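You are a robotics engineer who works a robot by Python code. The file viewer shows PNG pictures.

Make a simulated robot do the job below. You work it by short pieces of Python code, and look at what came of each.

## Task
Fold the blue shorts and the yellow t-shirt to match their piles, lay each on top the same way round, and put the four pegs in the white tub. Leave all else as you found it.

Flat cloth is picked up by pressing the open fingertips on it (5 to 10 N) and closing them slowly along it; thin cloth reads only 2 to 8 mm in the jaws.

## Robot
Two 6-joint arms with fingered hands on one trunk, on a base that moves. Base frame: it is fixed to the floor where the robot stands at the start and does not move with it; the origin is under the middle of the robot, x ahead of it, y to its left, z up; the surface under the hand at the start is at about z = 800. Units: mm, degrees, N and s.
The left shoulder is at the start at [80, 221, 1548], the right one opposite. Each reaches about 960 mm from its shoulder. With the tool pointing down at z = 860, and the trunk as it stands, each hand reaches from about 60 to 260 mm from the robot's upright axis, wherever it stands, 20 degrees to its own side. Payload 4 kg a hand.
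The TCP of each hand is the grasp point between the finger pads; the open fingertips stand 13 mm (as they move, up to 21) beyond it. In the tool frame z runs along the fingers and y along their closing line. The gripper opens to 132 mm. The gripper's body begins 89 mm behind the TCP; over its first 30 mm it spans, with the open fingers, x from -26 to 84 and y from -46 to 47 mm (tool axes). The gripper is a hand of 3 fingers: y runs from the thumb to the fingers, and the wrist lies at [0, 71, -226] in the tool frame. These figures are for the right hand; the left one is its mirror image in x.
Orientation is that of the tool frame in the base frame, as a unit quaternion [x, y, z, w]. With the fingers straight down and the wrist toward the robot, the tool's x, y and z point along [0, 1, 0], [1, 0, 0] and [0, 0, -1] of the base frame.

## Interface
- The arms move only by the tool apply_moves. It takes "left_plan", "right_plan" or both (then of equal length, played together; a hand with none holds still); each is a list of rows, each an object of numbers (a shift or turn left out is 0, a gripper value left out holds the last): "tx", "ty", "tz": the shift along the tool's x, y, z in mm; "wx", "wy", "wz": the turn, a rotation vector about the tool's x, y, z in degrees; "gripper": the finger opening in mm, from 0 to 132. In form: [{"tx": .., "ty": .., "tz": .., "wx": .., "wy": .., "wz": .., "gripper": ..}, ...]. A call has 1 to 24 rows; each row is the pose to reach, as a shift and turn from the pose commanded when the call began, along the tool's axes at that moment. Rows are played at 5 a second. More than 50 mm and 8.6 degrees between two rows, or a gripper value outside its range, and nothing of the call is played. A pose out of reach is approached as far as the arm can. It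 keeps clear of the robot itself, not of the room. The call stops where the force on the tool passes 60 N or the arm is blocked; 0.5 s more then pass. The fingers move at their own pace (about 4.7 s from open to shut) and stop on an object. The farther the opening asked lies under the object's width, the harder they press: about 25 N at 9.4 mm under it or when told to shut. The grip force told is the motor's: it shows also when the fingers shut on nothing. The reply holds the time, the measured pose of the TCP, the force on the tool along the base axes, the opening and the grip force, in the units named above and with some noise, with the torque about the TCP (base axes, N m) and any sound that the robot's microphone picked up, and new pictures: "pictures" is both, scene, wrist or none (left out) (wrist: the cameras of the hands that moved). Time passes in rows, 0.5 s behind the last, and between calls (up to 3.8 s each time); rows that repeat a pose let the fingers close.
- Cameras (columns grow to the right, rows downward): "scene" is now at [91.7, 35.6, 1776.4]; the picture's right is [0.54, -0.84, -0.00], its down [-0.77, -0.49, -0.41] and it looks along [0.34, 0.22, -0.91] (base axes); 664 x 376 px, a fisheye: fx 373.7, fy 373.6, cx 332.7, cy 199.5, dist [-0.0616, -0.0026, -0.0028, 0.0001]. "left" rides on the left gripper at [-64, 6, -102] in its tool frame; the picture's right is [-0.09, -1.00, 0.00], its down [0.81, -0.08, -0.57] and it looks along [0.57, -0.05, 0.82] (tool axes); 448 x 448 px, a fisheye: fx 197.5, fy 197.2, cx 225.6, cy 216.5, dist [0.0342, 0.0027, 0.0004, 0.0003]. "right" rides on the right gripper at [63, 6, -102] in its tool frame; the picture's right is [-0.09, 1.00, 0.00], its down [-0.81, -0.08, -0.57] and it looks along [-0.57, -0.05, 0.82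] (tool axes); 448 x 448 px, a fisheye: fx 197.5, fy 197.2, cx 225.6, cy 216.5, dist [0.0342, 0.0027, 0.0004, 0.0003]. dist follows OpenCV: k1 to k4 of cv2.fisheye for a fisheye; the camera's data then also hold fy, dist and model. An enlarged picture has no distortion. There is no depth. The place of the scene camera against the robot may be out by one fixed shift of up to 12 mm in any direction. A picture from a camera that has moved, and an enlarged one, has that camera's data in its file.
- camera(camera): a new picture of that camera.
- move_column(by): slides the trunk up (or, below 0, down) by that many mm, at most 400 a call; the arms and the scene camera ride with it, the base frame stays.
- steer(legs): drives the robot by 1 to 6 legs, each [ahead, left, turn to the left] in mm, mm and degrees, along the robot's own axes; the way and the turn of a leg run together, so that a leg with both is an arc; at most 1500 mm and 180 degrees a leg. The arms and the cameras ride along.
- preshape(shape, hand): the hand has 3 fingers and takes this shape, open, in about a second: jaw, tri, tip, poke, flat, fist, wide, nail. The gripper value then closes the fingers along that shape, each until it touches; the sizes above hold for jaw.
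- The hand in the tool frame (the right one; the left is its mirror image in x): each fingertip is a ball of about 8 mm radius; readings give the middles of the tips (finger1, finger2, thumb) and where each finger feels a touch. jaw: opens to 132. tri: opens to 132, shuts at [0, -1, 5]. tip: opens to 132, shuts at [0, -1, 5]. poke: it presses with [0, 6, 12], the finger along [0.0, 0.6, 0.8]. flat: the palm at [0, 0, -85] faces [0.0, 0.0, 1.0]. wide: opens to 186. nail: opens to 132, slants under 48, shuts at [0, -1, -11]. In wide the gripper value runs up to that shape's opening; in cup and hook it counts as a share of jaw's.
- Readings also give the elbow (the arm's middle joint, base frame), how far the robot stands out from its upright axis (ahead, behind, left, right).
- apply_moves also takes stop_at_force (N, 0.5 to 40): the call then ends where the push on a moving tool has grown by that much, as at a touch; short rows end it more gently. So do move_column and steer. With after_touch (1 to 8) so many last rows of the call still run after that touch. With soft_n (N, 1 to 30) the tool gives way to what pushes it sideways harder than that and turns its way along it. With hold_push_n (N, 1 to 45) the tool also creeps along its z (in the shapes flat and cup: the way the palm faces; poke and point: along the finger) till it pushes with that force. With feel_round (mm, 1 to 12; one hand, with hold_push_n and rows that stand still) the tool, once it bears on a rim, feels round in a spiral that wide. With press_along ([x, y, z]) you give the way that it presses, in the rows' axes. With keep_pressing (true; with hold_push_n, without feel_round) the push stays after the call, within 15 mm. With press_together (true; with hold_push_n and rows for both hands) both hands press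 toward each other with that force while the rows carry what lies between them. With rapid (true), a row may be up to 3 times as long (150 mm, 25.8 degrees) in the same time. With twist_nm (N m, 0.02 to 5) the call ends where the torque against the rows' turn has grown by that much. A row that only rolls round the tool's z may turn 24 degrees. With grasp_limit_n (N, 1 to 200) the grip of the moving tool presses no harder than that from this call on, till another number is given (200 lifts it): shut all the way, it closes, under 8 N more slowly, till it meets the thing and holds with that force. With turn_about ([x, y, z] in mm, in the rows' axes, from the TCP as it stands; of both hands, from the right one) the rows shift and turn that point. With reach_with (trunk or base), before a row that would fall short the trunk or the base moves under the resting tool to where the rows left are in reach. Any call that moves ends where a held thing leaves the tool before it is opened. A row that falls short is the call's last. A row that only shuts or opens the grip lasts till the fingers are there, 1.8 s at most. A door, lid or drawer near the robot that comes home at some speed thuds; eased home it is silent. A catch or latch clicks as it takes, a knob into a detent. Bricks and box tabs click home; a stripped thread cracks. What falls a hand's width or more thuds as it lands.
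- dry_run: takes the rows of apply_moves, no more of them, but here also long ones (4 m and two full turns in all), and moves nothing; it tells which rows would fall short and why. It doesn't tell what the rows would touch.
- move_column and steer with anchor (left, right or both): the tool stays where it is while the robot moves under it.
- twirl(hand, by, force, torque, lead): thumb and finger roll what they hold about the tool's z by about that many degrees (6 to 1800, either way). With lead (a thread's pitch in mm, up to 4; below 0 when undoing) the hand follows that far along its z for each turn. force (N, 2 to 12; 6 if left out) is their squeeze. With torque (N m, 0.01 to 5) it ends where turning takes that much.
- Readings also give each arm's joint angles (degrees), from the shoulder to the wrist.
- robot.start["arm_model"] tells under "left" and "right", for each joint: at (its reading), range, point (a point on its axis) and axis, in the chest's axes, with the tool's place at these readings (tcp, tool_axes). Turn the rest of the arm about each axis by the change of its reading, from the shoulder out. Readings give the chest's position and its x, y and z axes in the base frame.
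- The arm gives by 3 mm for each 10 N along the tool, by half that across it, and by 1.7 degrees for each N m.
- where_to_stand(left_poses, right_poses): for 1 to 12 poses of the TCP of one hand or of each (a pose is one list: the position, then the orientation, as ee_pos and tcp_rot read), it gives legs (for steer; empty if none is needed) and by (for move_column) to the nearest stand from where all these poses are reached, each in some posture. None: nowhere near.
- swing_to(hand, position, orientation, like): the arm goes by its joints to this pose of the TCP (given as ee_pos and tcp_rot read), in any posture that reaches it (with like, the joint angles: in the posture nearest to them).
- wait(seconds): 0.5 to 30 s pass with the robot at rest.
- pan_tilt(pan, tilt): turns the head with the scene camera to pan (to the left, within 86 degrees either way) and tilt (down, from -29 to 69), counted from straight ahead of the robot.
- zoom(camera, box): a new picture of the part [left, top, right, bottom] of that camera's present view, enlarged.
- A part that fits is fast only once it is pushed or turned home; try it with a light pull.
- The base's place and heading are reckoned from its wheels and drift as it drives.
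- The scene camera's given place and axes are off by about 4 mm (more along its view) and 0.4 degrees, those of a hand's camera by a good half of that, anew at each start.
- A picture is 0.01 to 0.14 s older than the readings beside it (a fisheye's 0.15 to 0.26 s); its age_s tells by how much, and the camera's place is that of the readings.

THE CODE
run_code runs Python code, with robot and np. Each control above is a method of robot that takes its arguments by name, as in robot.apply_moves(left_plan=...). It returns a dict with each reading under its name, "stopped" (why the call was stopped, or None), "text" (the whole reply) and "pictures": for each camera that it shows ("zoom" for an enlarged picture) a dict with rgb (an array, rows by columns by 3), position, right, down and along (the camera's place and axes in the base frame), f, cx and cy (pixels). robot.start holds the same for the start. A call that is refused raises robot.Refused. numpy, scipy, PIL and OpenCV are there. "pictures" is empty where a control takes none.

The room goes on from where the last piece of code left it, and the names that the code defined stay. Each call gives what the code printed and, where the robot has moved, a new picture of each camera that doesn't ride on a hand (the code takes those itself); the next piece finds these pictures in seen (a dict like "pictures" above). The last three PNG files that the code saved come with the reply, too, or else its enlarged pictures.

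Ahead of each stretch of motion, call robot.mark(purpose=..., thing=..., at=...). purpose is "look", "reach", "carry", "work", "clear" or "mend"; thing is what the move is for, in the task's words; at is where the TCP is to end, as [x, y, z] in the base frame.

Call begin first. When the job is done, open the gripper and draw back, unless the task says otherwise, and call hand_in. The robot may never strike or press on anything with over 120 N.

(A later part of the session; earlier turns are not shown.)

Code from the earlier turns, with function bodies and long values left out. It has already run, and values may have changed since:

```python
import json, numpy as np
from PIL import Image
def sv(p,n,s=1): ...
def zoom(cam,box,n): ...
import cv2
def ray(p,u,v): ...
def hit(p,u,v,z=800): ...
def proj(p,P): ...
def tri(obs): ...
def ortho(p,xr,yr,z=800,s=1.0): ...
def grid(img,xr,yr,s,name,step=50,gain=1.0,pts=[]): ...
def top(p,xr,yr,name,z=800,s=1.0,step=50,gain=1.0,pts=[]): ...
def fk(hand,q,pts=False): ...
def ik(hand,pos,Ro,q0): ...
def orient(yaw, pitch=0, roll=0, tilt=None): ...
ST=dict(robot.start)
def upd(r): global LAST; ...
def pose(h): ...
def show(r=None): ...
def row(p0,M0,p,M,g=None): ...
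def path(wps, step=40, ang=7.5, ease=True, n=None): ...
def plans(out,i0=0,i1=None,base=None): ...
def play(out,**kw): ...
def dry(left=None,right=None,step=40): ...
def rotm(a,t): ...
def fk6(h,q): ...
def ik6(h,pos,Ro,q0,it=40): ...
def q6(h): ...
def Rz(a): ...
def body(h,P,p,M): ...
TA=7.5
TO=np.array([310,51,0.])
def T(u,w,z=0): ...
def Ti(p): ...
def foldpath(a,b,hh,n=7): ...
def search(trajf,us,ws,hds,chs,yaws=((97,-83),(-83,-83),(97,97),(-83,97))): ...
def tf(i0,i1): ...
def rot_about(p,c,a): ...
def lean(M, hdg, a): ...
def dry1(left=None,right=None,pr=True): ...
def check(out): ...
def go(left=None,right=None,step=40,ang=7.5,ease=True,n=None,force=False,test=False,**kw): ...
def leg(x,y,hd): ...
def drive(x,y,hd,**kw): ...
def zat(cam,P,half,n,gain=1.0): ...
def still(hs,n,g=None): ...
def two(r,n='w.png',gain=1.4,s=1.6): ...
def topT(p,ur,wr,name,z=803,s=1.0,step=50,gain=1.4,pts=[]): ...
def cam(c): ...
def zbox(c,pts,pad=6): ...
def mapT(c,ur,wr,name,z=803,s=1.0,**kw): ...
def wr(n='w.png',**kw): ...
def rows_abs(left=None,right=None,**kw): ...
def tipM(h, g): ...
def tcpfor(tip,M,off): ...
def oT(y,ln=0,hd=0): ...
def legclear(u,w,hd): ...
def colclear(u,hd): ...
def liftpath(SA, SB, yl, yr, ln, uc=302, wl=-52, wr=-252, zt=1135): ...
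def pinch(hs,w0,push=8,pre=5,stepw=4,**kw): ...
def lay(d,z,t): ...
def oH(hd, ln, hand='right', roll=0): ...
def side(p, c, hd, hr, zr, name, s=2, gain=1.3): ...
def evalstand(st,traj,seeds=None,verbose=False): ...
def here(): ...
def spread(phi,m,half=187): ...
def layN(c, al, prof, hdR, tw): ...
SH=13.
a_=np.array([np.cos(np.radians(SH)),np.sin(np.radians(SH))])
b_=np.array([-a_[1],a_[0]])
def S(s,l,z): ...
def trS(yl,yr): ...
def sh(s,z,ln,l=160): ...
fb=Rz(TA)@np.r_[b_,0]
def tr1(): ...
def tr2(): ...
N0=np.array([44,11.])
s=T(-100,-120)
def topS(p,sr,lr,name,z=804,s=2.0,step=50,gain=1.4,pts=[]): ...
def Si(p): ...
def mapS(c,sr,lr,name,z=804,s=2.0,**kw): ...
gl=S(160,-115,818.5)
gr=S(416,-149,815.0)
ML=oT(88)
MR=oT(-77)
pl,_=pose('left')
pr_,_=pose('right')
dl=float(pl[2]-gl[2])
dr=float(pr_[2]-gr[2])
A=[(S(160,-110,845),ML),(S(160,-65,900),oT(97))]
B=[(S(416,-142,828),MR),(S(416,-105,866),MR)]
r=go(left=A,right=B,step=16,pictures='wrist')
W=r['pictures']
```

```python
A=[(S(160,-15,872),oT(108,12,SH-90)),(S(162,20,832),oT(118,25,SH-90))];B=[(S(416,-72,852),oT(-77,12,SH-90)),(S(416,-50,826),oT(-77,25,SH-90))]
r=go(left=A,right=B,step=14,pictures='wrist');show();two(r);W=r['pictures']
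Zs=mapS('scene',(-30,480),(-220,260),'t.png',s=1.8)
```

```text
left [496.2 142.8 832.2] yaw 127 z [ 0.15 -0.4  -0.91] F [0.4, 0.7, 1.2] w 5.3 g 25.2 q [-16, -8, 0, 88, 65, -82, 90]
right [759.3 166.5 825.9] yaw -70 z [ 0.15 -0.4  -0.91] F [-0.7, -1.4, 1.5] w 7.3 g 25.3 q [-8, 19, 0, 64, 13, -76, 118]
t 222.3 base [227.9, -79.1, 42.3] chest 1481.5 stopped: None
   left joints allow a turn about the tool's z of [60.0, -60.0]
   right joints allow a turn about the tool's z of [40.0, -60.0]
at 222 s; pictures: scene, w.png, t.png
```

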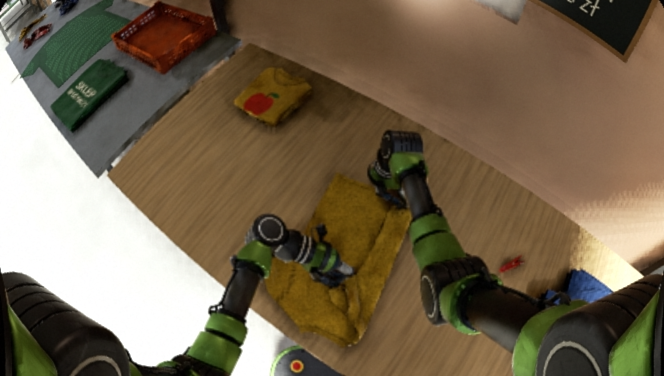

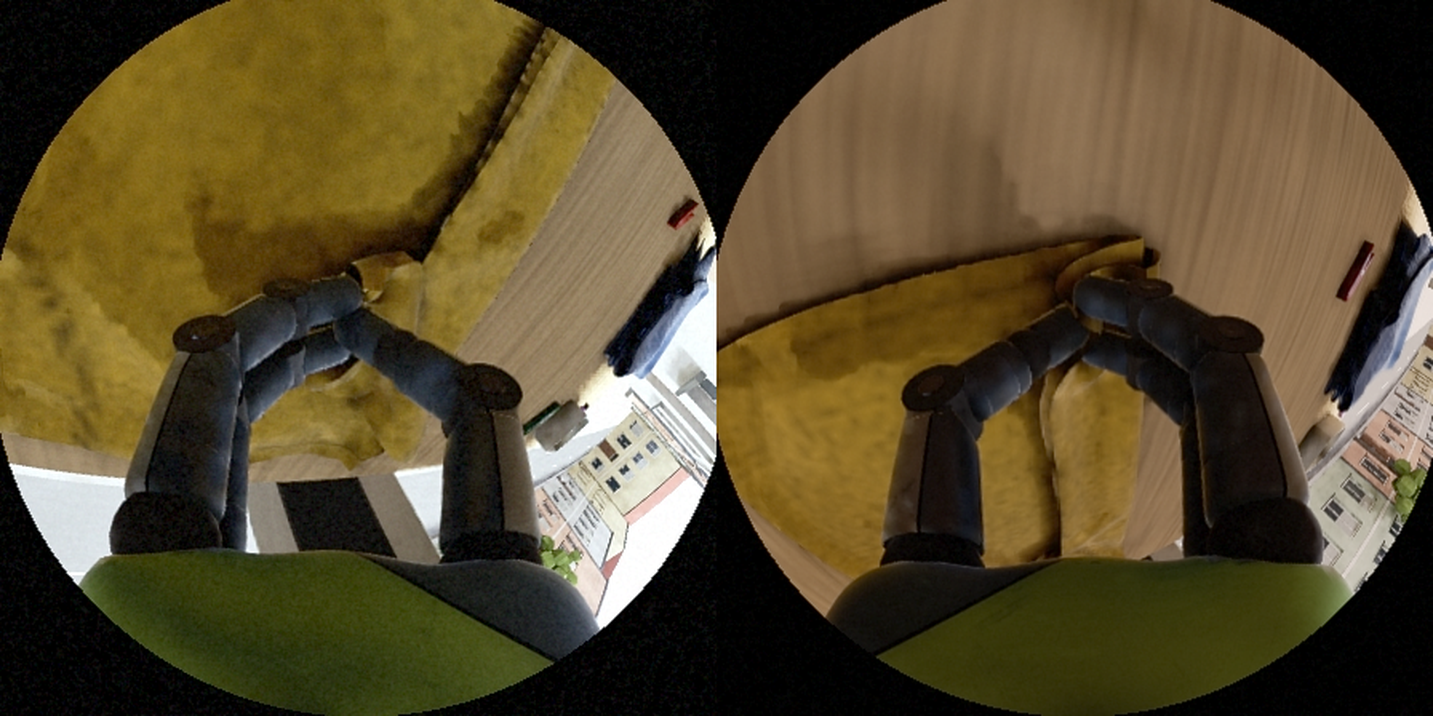

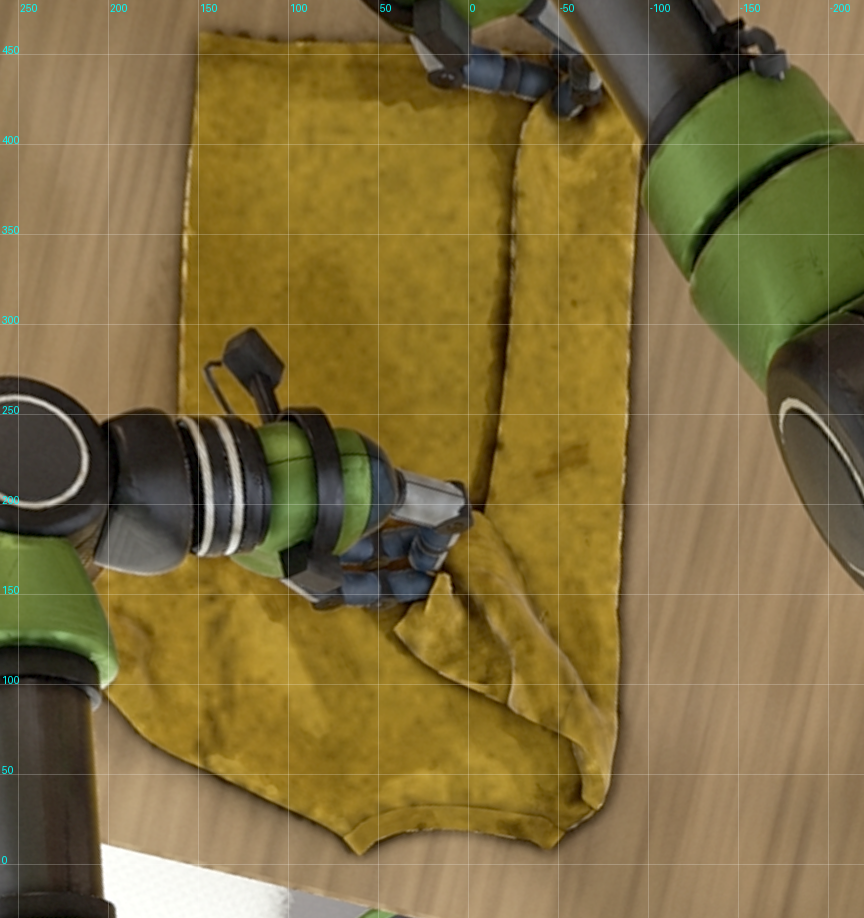

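```python
pl,Ml=pose('left');pr_,Mr=pose('right');robot.mark(purpose='clear',thing='yellow t-shirt',at=list(pl+[0,0,60]))
seq=[(1,2,12),(2,5,18),(3,9,24),(5,14,28),(10,22,30),(24,32,30),(45,45,32)]
r=rows_abs(left=[(pl+[0,0,z]+fb*d,Ml,g) for z,d,g in seq],right=[(pr_+[0,0,z]+fb*d,Mr,g) for z,d,g in seq])
robot.mark(purpose='reach',thing='yellow t-shirt',at=list(S(135,205,875)))
A=[(S(145,140,900),oT(110,8,SH-90),34),(S(130,205,880),oT(103),34)];B=[(S(420,70,890),oT(-77,8,SH-90),34),(S(428,135,862),oT(-77),34)]
r=go(left=A,right=B,step=32,pictures='wrist');show();two(r);W=r['pictures']
Zs=mapS('scene',(-30,480),(-160,280),'t.png',s=1.8)
topS(W['left'],(30,260),(80,300),'t2.png',z=807,s=4,pts=[Si(pose('left')[0])])
```

```text
left [401.8 304.5 879.3] yaw 111 z [ 0.01 -0.   -1.  ] F [0.1, 0.5, 0.1] w 32.3 g 0.0 q [2, -8, 0, 104, 39, -110, 75]
right [705.8 343.9 862. ] yaw -69 z [-0.   -0.01 -1.  ] F [-0.1, -0.3, 1.4] w 33.3 g 0.1 q [-15, 29, 0, 53, 36, -61, 116]
t 226.6 base [227.9, -79.1, 42.3] chest 1481.5 stopped: None
   left joints allow a turn about the tool's z of [10.0, -90.0]
   right joints allow a turn about the tool's z of [40.0, -40.0]
at 227 s; pictures: scene, w.png, t.png, t2.png
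```

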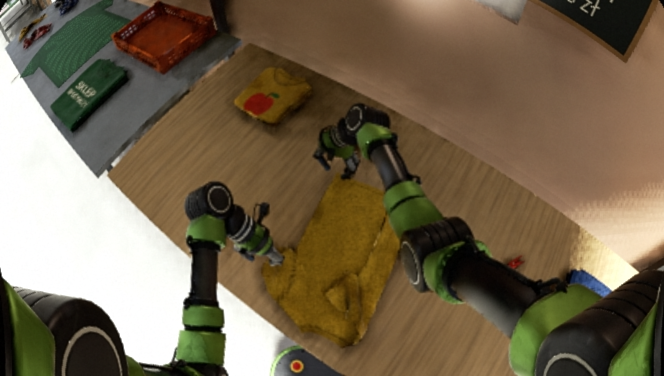

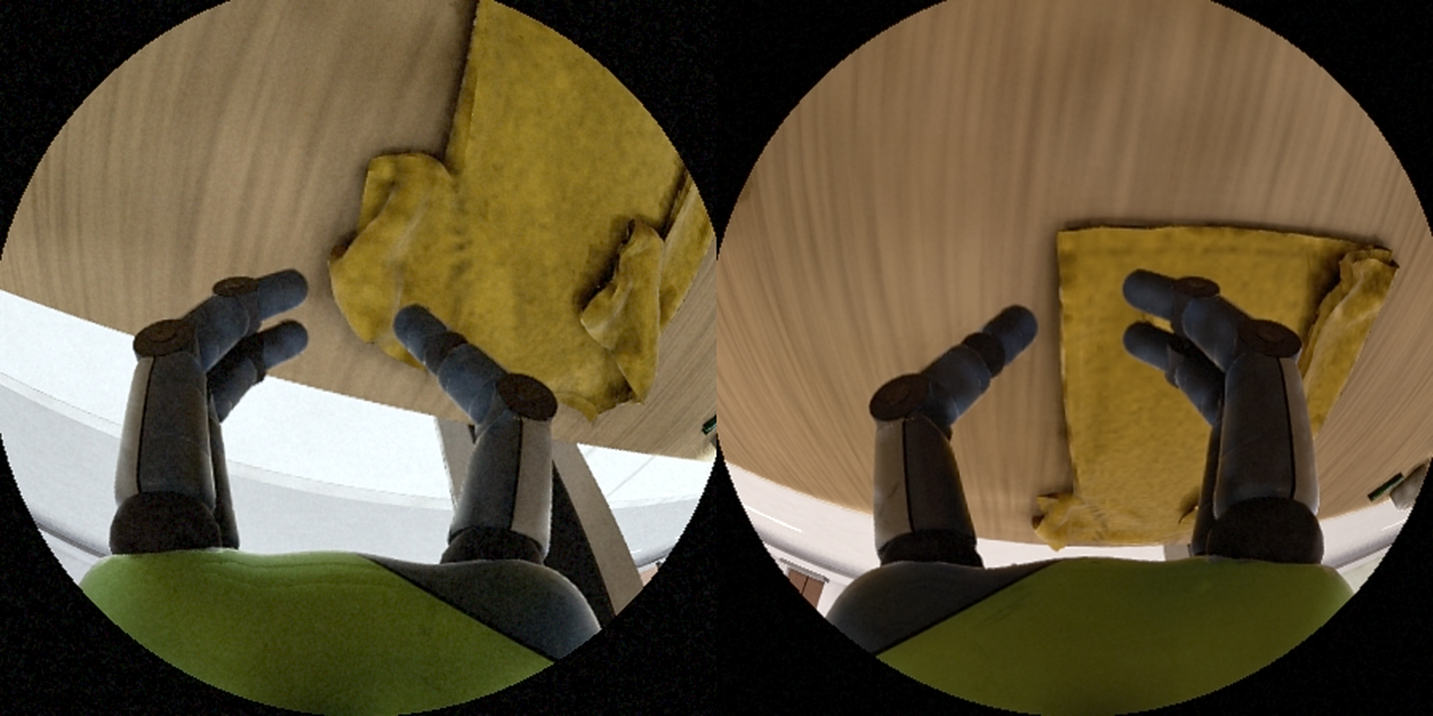

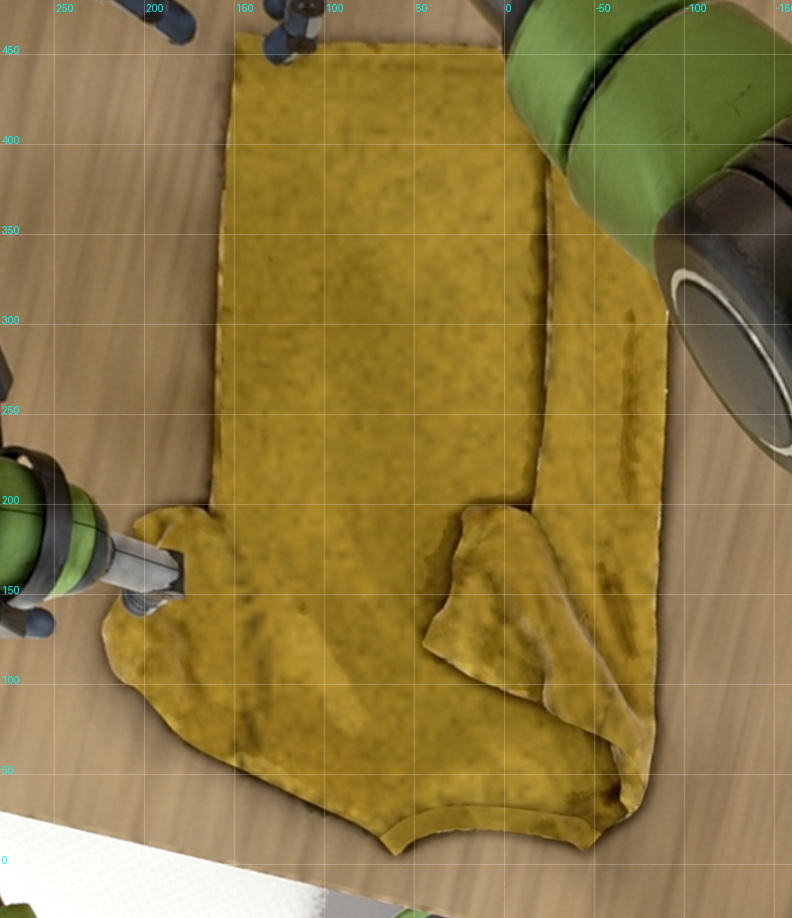

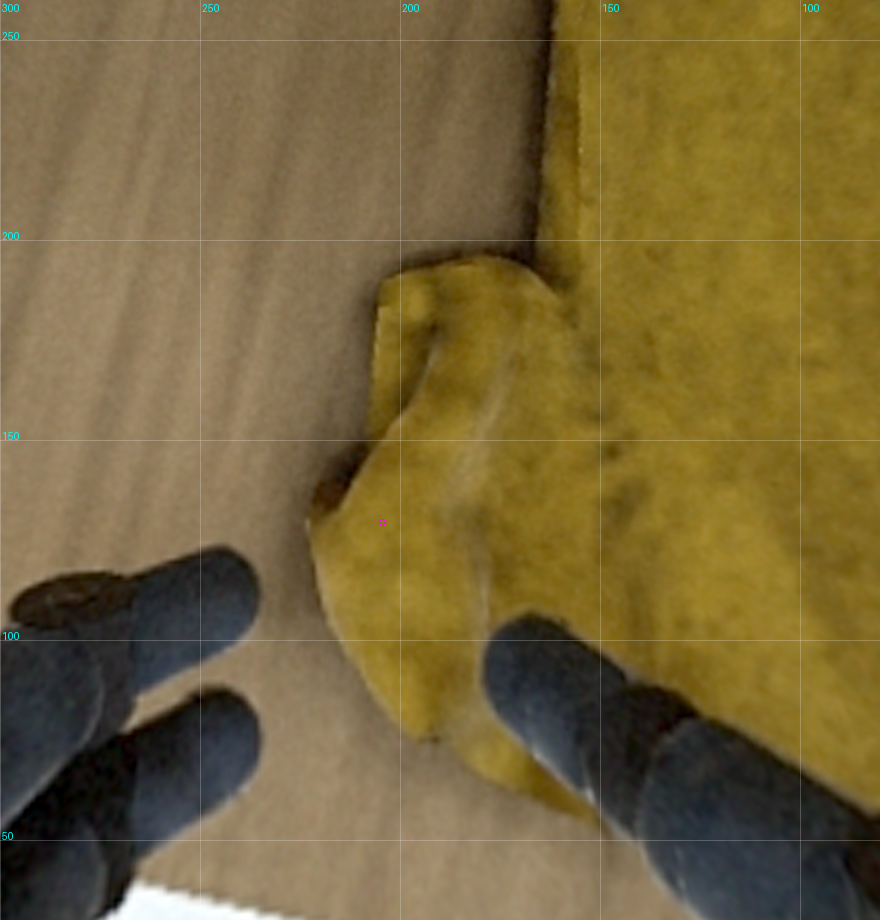

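```python
topS(W['right'],(330,500),(-130,200),'t3.png',z=804,s=3,pts=[Si(pose('right')[0])])
print(Si(hit(W['right'],(1058-717)/1.6,231/1.6,804)).round(),Si(hit(W['right'],(1062-717)/1.6,300/1.6,804)).round())
```

```text
[452. 141.] [412. 143.]
at 227 s; pictures: t3.png
```

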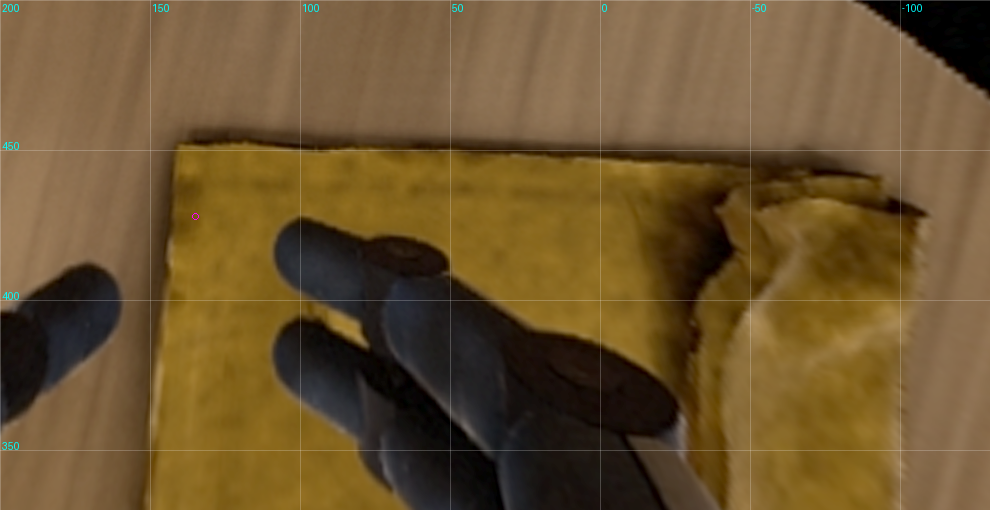

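```python
gl=S(122,208,815.8);gr=S(431,128,815.5);ML=oT(100);MR=oT(-77)
robot.mark(purpose='reach',thing='yellow t-shirt',at=list(gl))
r=go(left=[(gl+[0,0,25],ML,38),(gl,ML,38)],right=[(gr+[0,0,18],MR,34),(gr,MR,34)],step=16);show()
robot.mark(purpose='work',thing='yellow t-shirt',at=list(gl))
pl,_=pose('left');pr_,_=pose('right');dl=float(pl[2]-gl[2]);dr=float(pr_[2]-gr[2])
GL=(34,30,26,22,18,14,10,5,0,0,0);GR=(34,30,26,22,18,14,10,5,0,0,0)
r=upd(robot.apply_moves(left_plan=[{'tz':dl,'ty':-(38-max(g,6))/2*.8,'gripper':float(g)} for g in GL],right_plan=[{'tz':dr+.3,'ty':(34-max(g,6))/2*.8,'gripper':float(g)} for g in GR],pictures='wrist'));show();two(r)
Z1=zat('left',pose('left')[0],70,'z1.png',1.4);Z2=zat('right',pose('right')[0],70,'z2.png',1.4)
```

```text
left [394.2 305.3 816.8] yaw 107 z [ 0.  0. -1.] F [-0.3, 1.0, 3.5] w 36.3 g 0.1 q [2, -7, 0, 93, 36, -104, 66]
right [711.3 338.7 815.9] yaw -69 z [ 0.  0. -1.] F [0.5, 0.3, 3.0] w 33.3 g 0.1 q [-14, 33, 0, 39, 41, -53, 106]
t 228.3 base [227.9, -79.1, 42.3] chest 1481.6 stopped: None
   left joints allow a turn about the tool's z of [20.0, -100.0]
   right joints allow a turn about the tool's z of [40.0, -20.0]
left [397.2 293.2 814.8] yaw 108 z [ 0.  0. -1.] F [0.3, 1.9, 1.5] w 11.2 g 24.9 q [0, -8, 0, 94, 36, -102, 67]
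right [715.3 328.8 814.3] yaw -69 z [ 0.  0. -1.] F [-0.3, 0.9, 1.2] w 7.3 g 24.9 q [-13, 31, 0, 42, 40, -54, 106]
t 231.1 base [227.9, -79.1, 42.3] chest 1481.5 stopped: None
   left_mean force [0.34, 1.63, 1.24]
   right_mean force [-0.58, 1.04, 1.21]
   left joints allow a turn about the tool's z of [20.0, -90.0]
   right joints allow a turn about the tool's z of [40.0, -20.0]
at 231 s; pictures: scene, w.png, z1.png, z2.png
```

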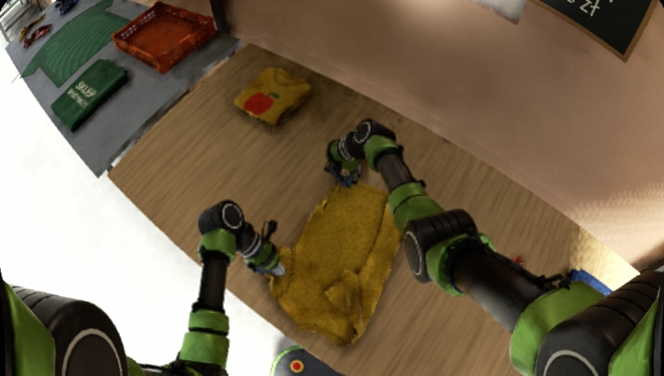

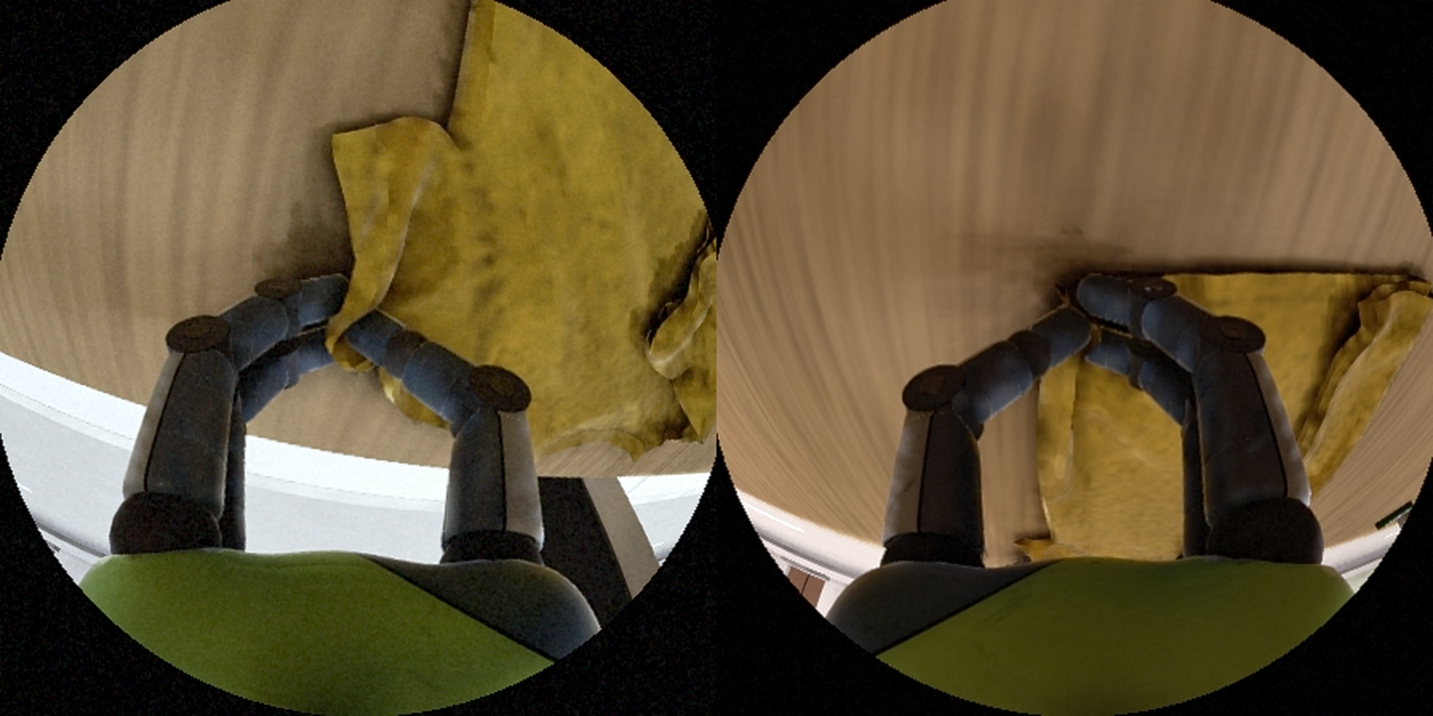

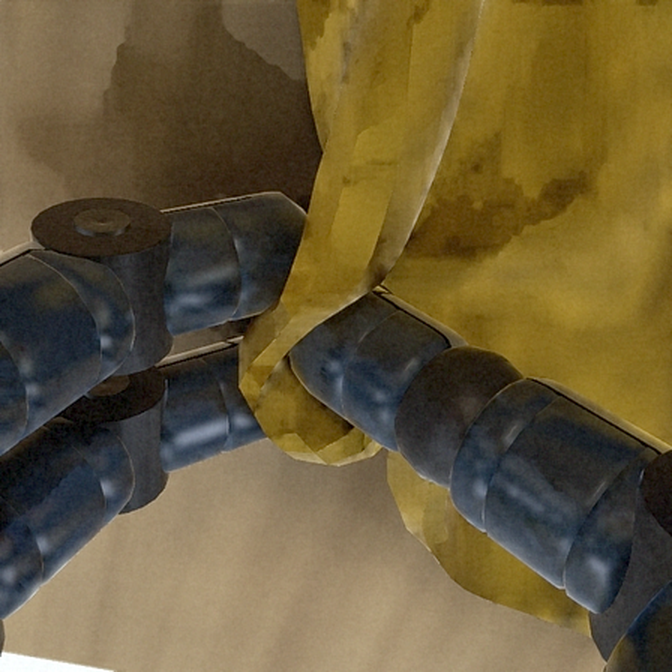

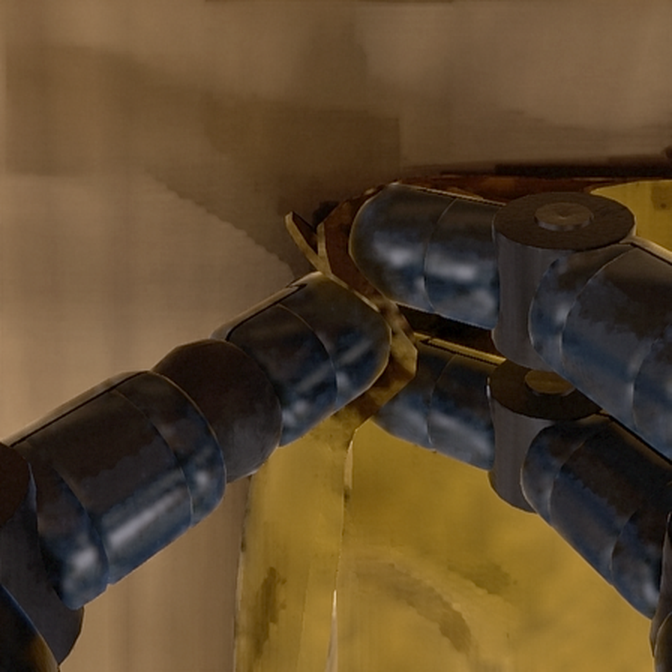

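```python
A=[(S(122,185,845),ML),(S(123,105,912),oT(100,5,SH+90)),(S(125,40,878),oT(97,14,SH+90)),(S(126,2,842),oT(95,22,SH+90))]
B=[(S(431,112,826),MR),(S(431,84,856),oT(-77,5,SH+90)),(S(431,60,846),oT(-77,14,SH+90)),(S(431,42,826),oT(-77,22,SH+90))]
robot.mark(purpose='work',thing='yellow t-shirt',at=list(A[-1][0]))
r=go(left=A,right=B,step=16,pictures='wrist');show();two(r);W=r['pictures']
Zs=mapS('scene',(-30,480),(-160,280),'t.png',s=1.8)
topS(W['right'],(250,500),(-130,200),'t3.png',z=806,s=3,pts=[Si(pose('right')[0])])
```

```text
left [470.2 113.4 841.3] yaw 102 z [-0.13  0.35 -0.93] F [0.2, 0.5, 0.4] w 11.2 g 25.4 q [-49, -5, 0, 96, 18, -88, 110]
right [741.5 256.9 825.4] yaw -70 z [-0.13  0.35 -0.93] F [0.5, 0.6, -0.1] w 6.9 g 25.0 q [2, 17, 0, 57, 66, -66, 85]
t 235.3 base [227.9, -79.1, 42.3] chest 1481.5 stopped: None
   left joints allow a turn about the tool's z of [40.0, -50.0]
   right joints allow a turn about the tool's z of [60.0, -290.0]
at 235 s; pictures: scene, w.png, t.png, t3.png
```

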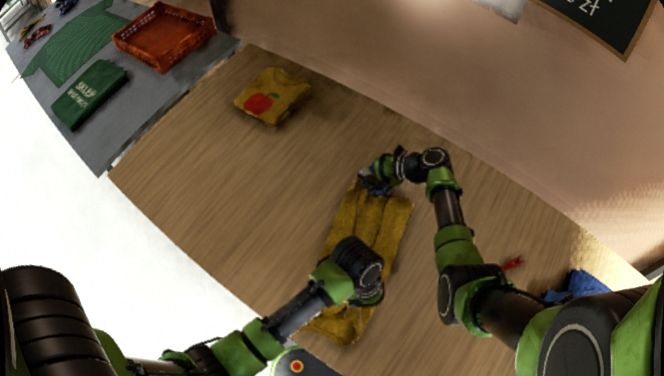

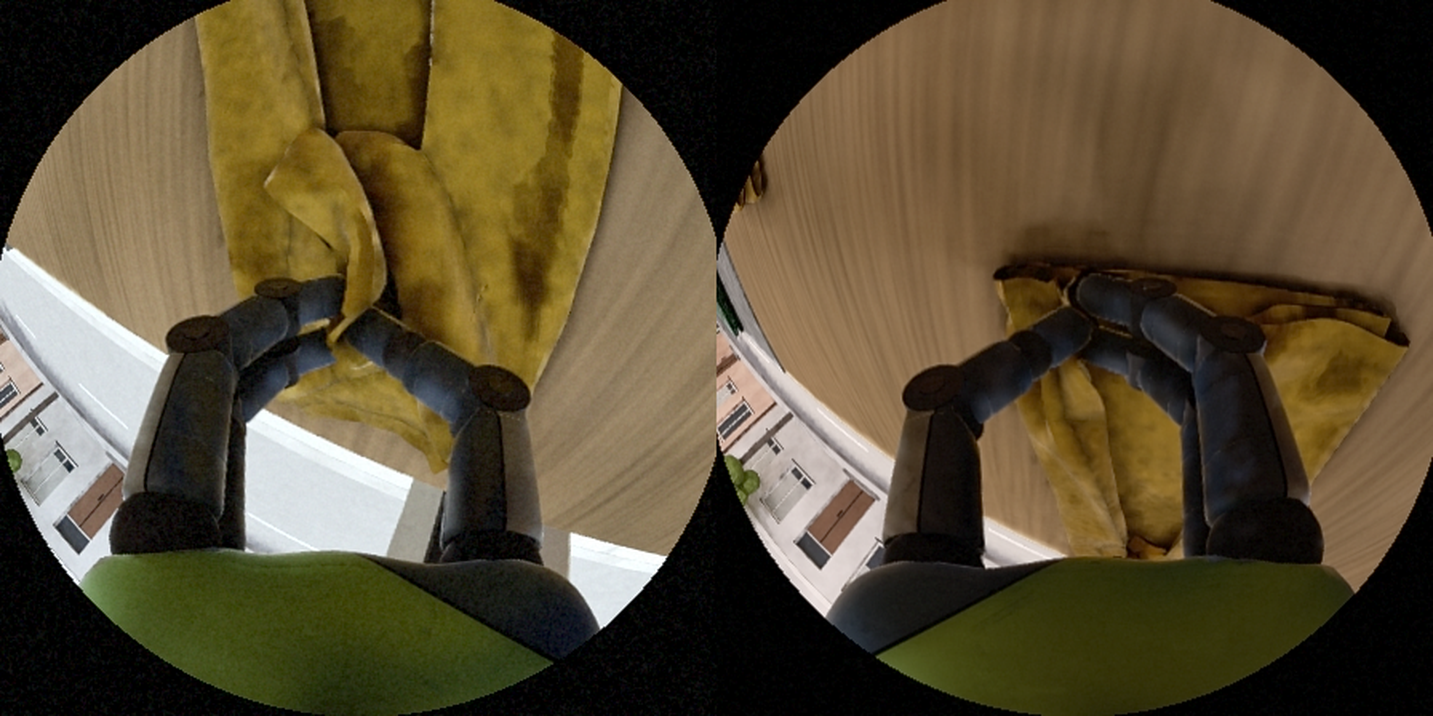

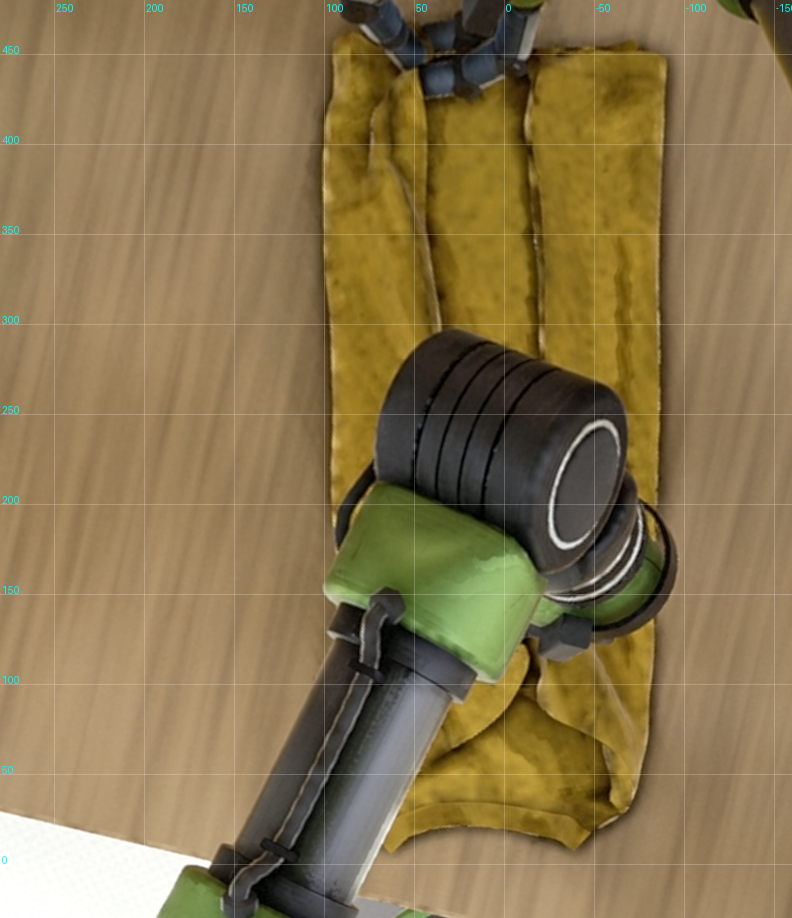

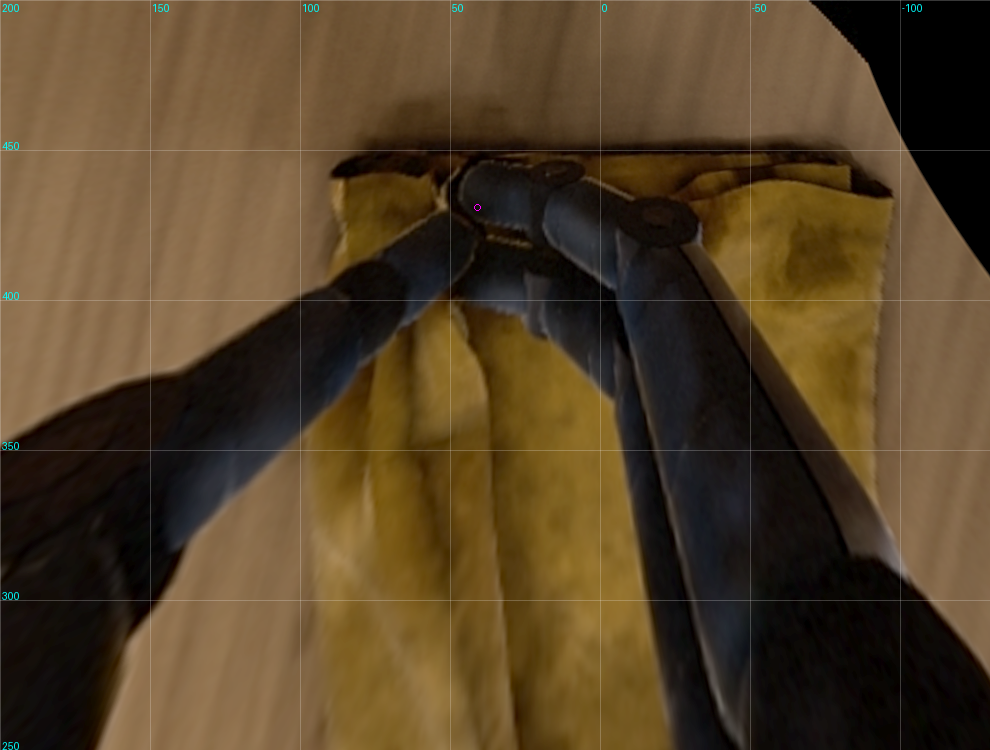

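```python
show()
```

```text
left [470.2 113.4 841.3] yaw 102 z [-0.13  0.35 -0.93] F [0.2, 0.5, 0.4] w 11.2 g 25.4 q [-49, -5, 0, 96, 18, -88, 110]
right [741.5 256.9 825.4] yaw -70 z [-0.13  0.35 -0.93] F [0.5, 0.6, -0.1] w 6.9 g 25.0 q [2, 17, 0, 57, 66, -66, 85]
t 235.3 base [227.9, -79.1, 42.3] chest 1481.5 stopped: None
   left joints allow a turn about the tool's z of [40.0, -50.0]
   right joints allow a turn about the tool's z of [60.0, -290.0]
at 235 s; pictures: none, as the robot has not moved
```

```python
mapS('scene',(-60,520),(-220,220),'a.png',z=812,s=1.6)
wr('w.png')
sv(cam('scene'),'s.png') if False else None
Image.fromarray(cam('scene')['rgb']).resize((1328,752),Image.LANCZOS).save('s.png')
```

```text
at 235 s; pictures: a.png, w.png, s.png
```

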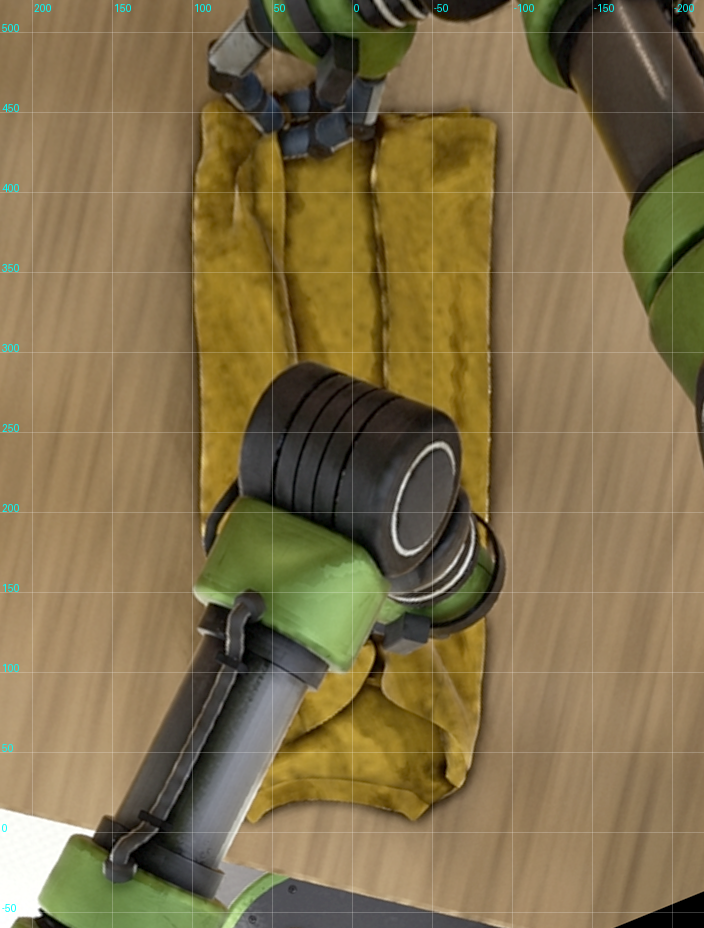

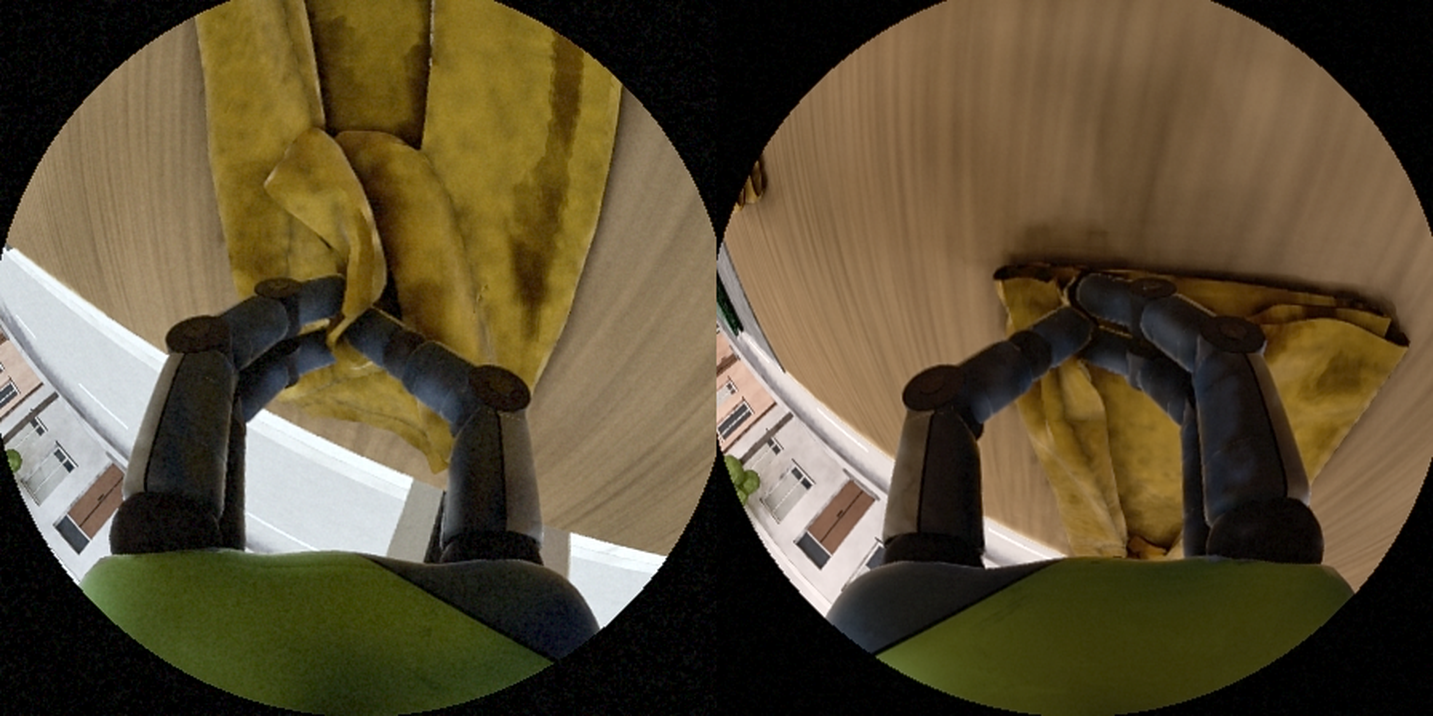

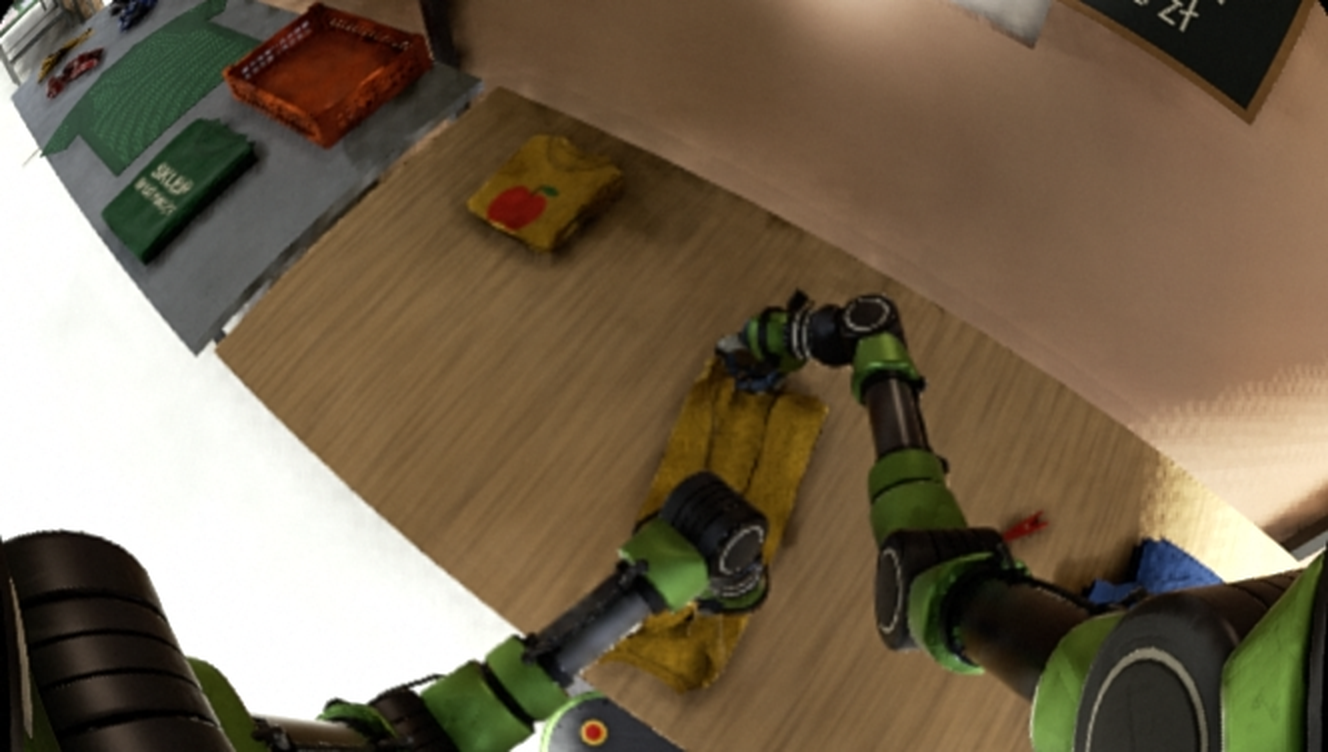

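```python
pl,Ml=pose('left');pr,Mr=pose('right');up=np.array([0,0,1.])
robot.mark(purpose='work',thing='yellow t-shirt',at=(pl-fb*45+up*6).tolist())
L=[(pl-fb*4,Ml,None),(pl-fb*8-up*2,Ml,None)];Rr=[(pr-fb*5,Mr,None),(pr-fb*10,Mr,None)]
for d,dz,g in [(14,0,16),(19,0,22),(25,1,28),(33,2,32),(43,4,32),(53,8,32)]:
    L.append((pl-fb*(d-2)+up*(dz-3),Ml,g+2));Rr.append((pr-fb*d+up*dz,Mr,g))
r=rows_abs(left=L,right=Rr,pictures='wrist');show();two(r)
mapS('scene',(-60,520),(-220,220),'a.png',z=812,s=1.6)
```

```text
left [488.   65.  845.8] yaw 102 z [-0.13  0.35 -0.93] F [-0.2, 0.8, 0.1] w 34.6 g 0.0 q [-56, -1, 0, 93, 18, -87, 117]
right [760.1 206.7 833.5] yaw -70 z [-0.13  0.35 -0.93] F [0.5, 1.0, 0.1] w 32.3 g 0.1 q [9, 14, 0, 64, 64, -73, 85]
t 237.9 base [227.9, -79.1, 42.3] chest 1481.5 stopped: None
   left joints allow a turn about the tool's z of [50.0, -50.0]
   right joints allow a turn about the tool's z of [60.0, -280.0]
at 238 s; pictures: scene, w.png, a.png
```

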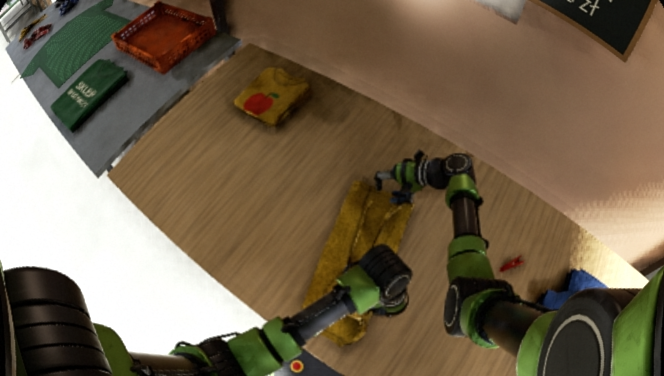

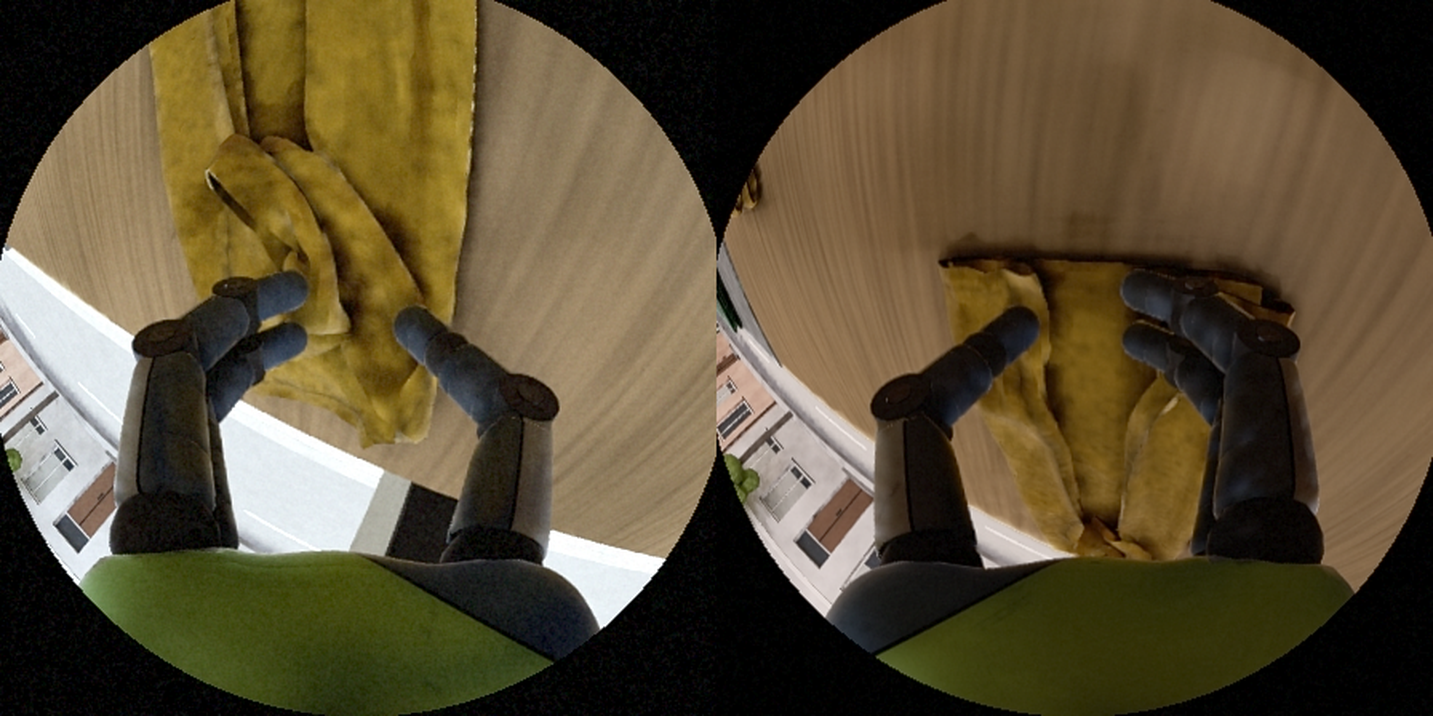

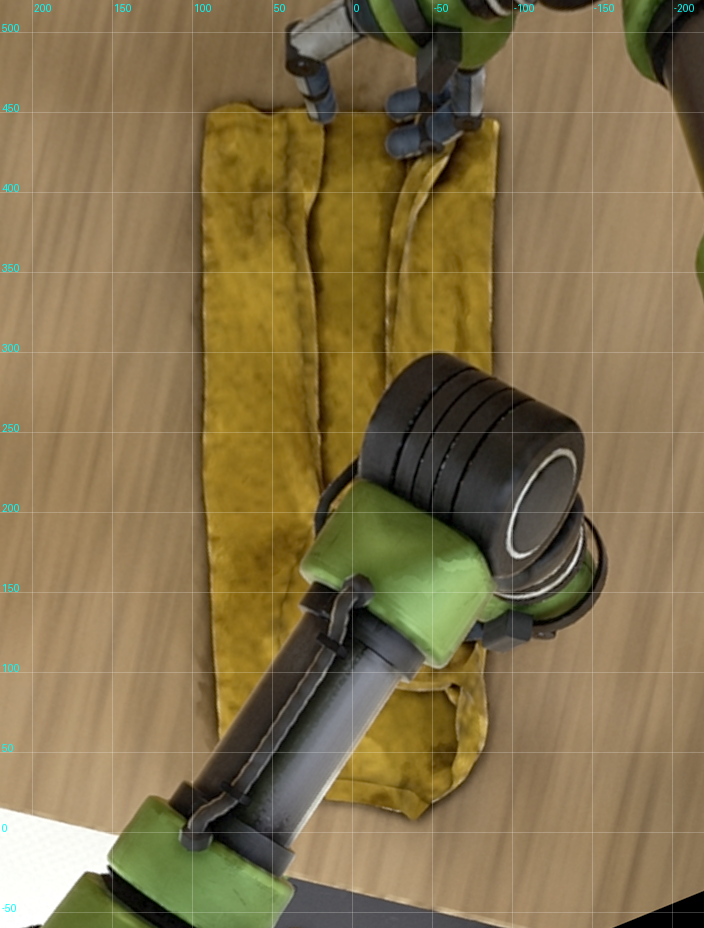

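```python
zat('right',S(435,-40,815),110,'z1.png',1.5)
zat('left',S(120,-30,820),130,'z2.png',1.5)
zat('scene',S(400,-40,815),35,'z3.png',1.5)
for h in('left','right'):
    print(h,[k for k in ST if k.startswith(h)])
print(ST['right_fingertips'] if 'right_fingertips' in ST else None)
```

```text
left ['left_ee_pos', 'left_tcp_rot', 'left_force', 'left_torque', 'left_grip_width', 'left_grasp_force', 'left_shape', 'left_fingertips', 'left_joint angles', 'left_elbow', 'left hand out of reach, approached as far as the arm can', "left joints allow a turn about the tool's z of", 'left_mean force', 'left_touch']
right ['right_ee_pos', 'right_tcp_rot', 'right_force', 'right_torque', 'right_grip_width', 'right_grasp_force', 'right_shape', 'right_fingertips', 'right_joint angles', 'right_elbow', "right joints allow a turn about the tool's z of", 'right_mean force']
[[12.1, 24.6, 4.5], [-12.4, 24.2, 5.1], [0.0, -24.7, 4.8]]
at 238 s; pictures: z1.png, z2.png, z3.png
```

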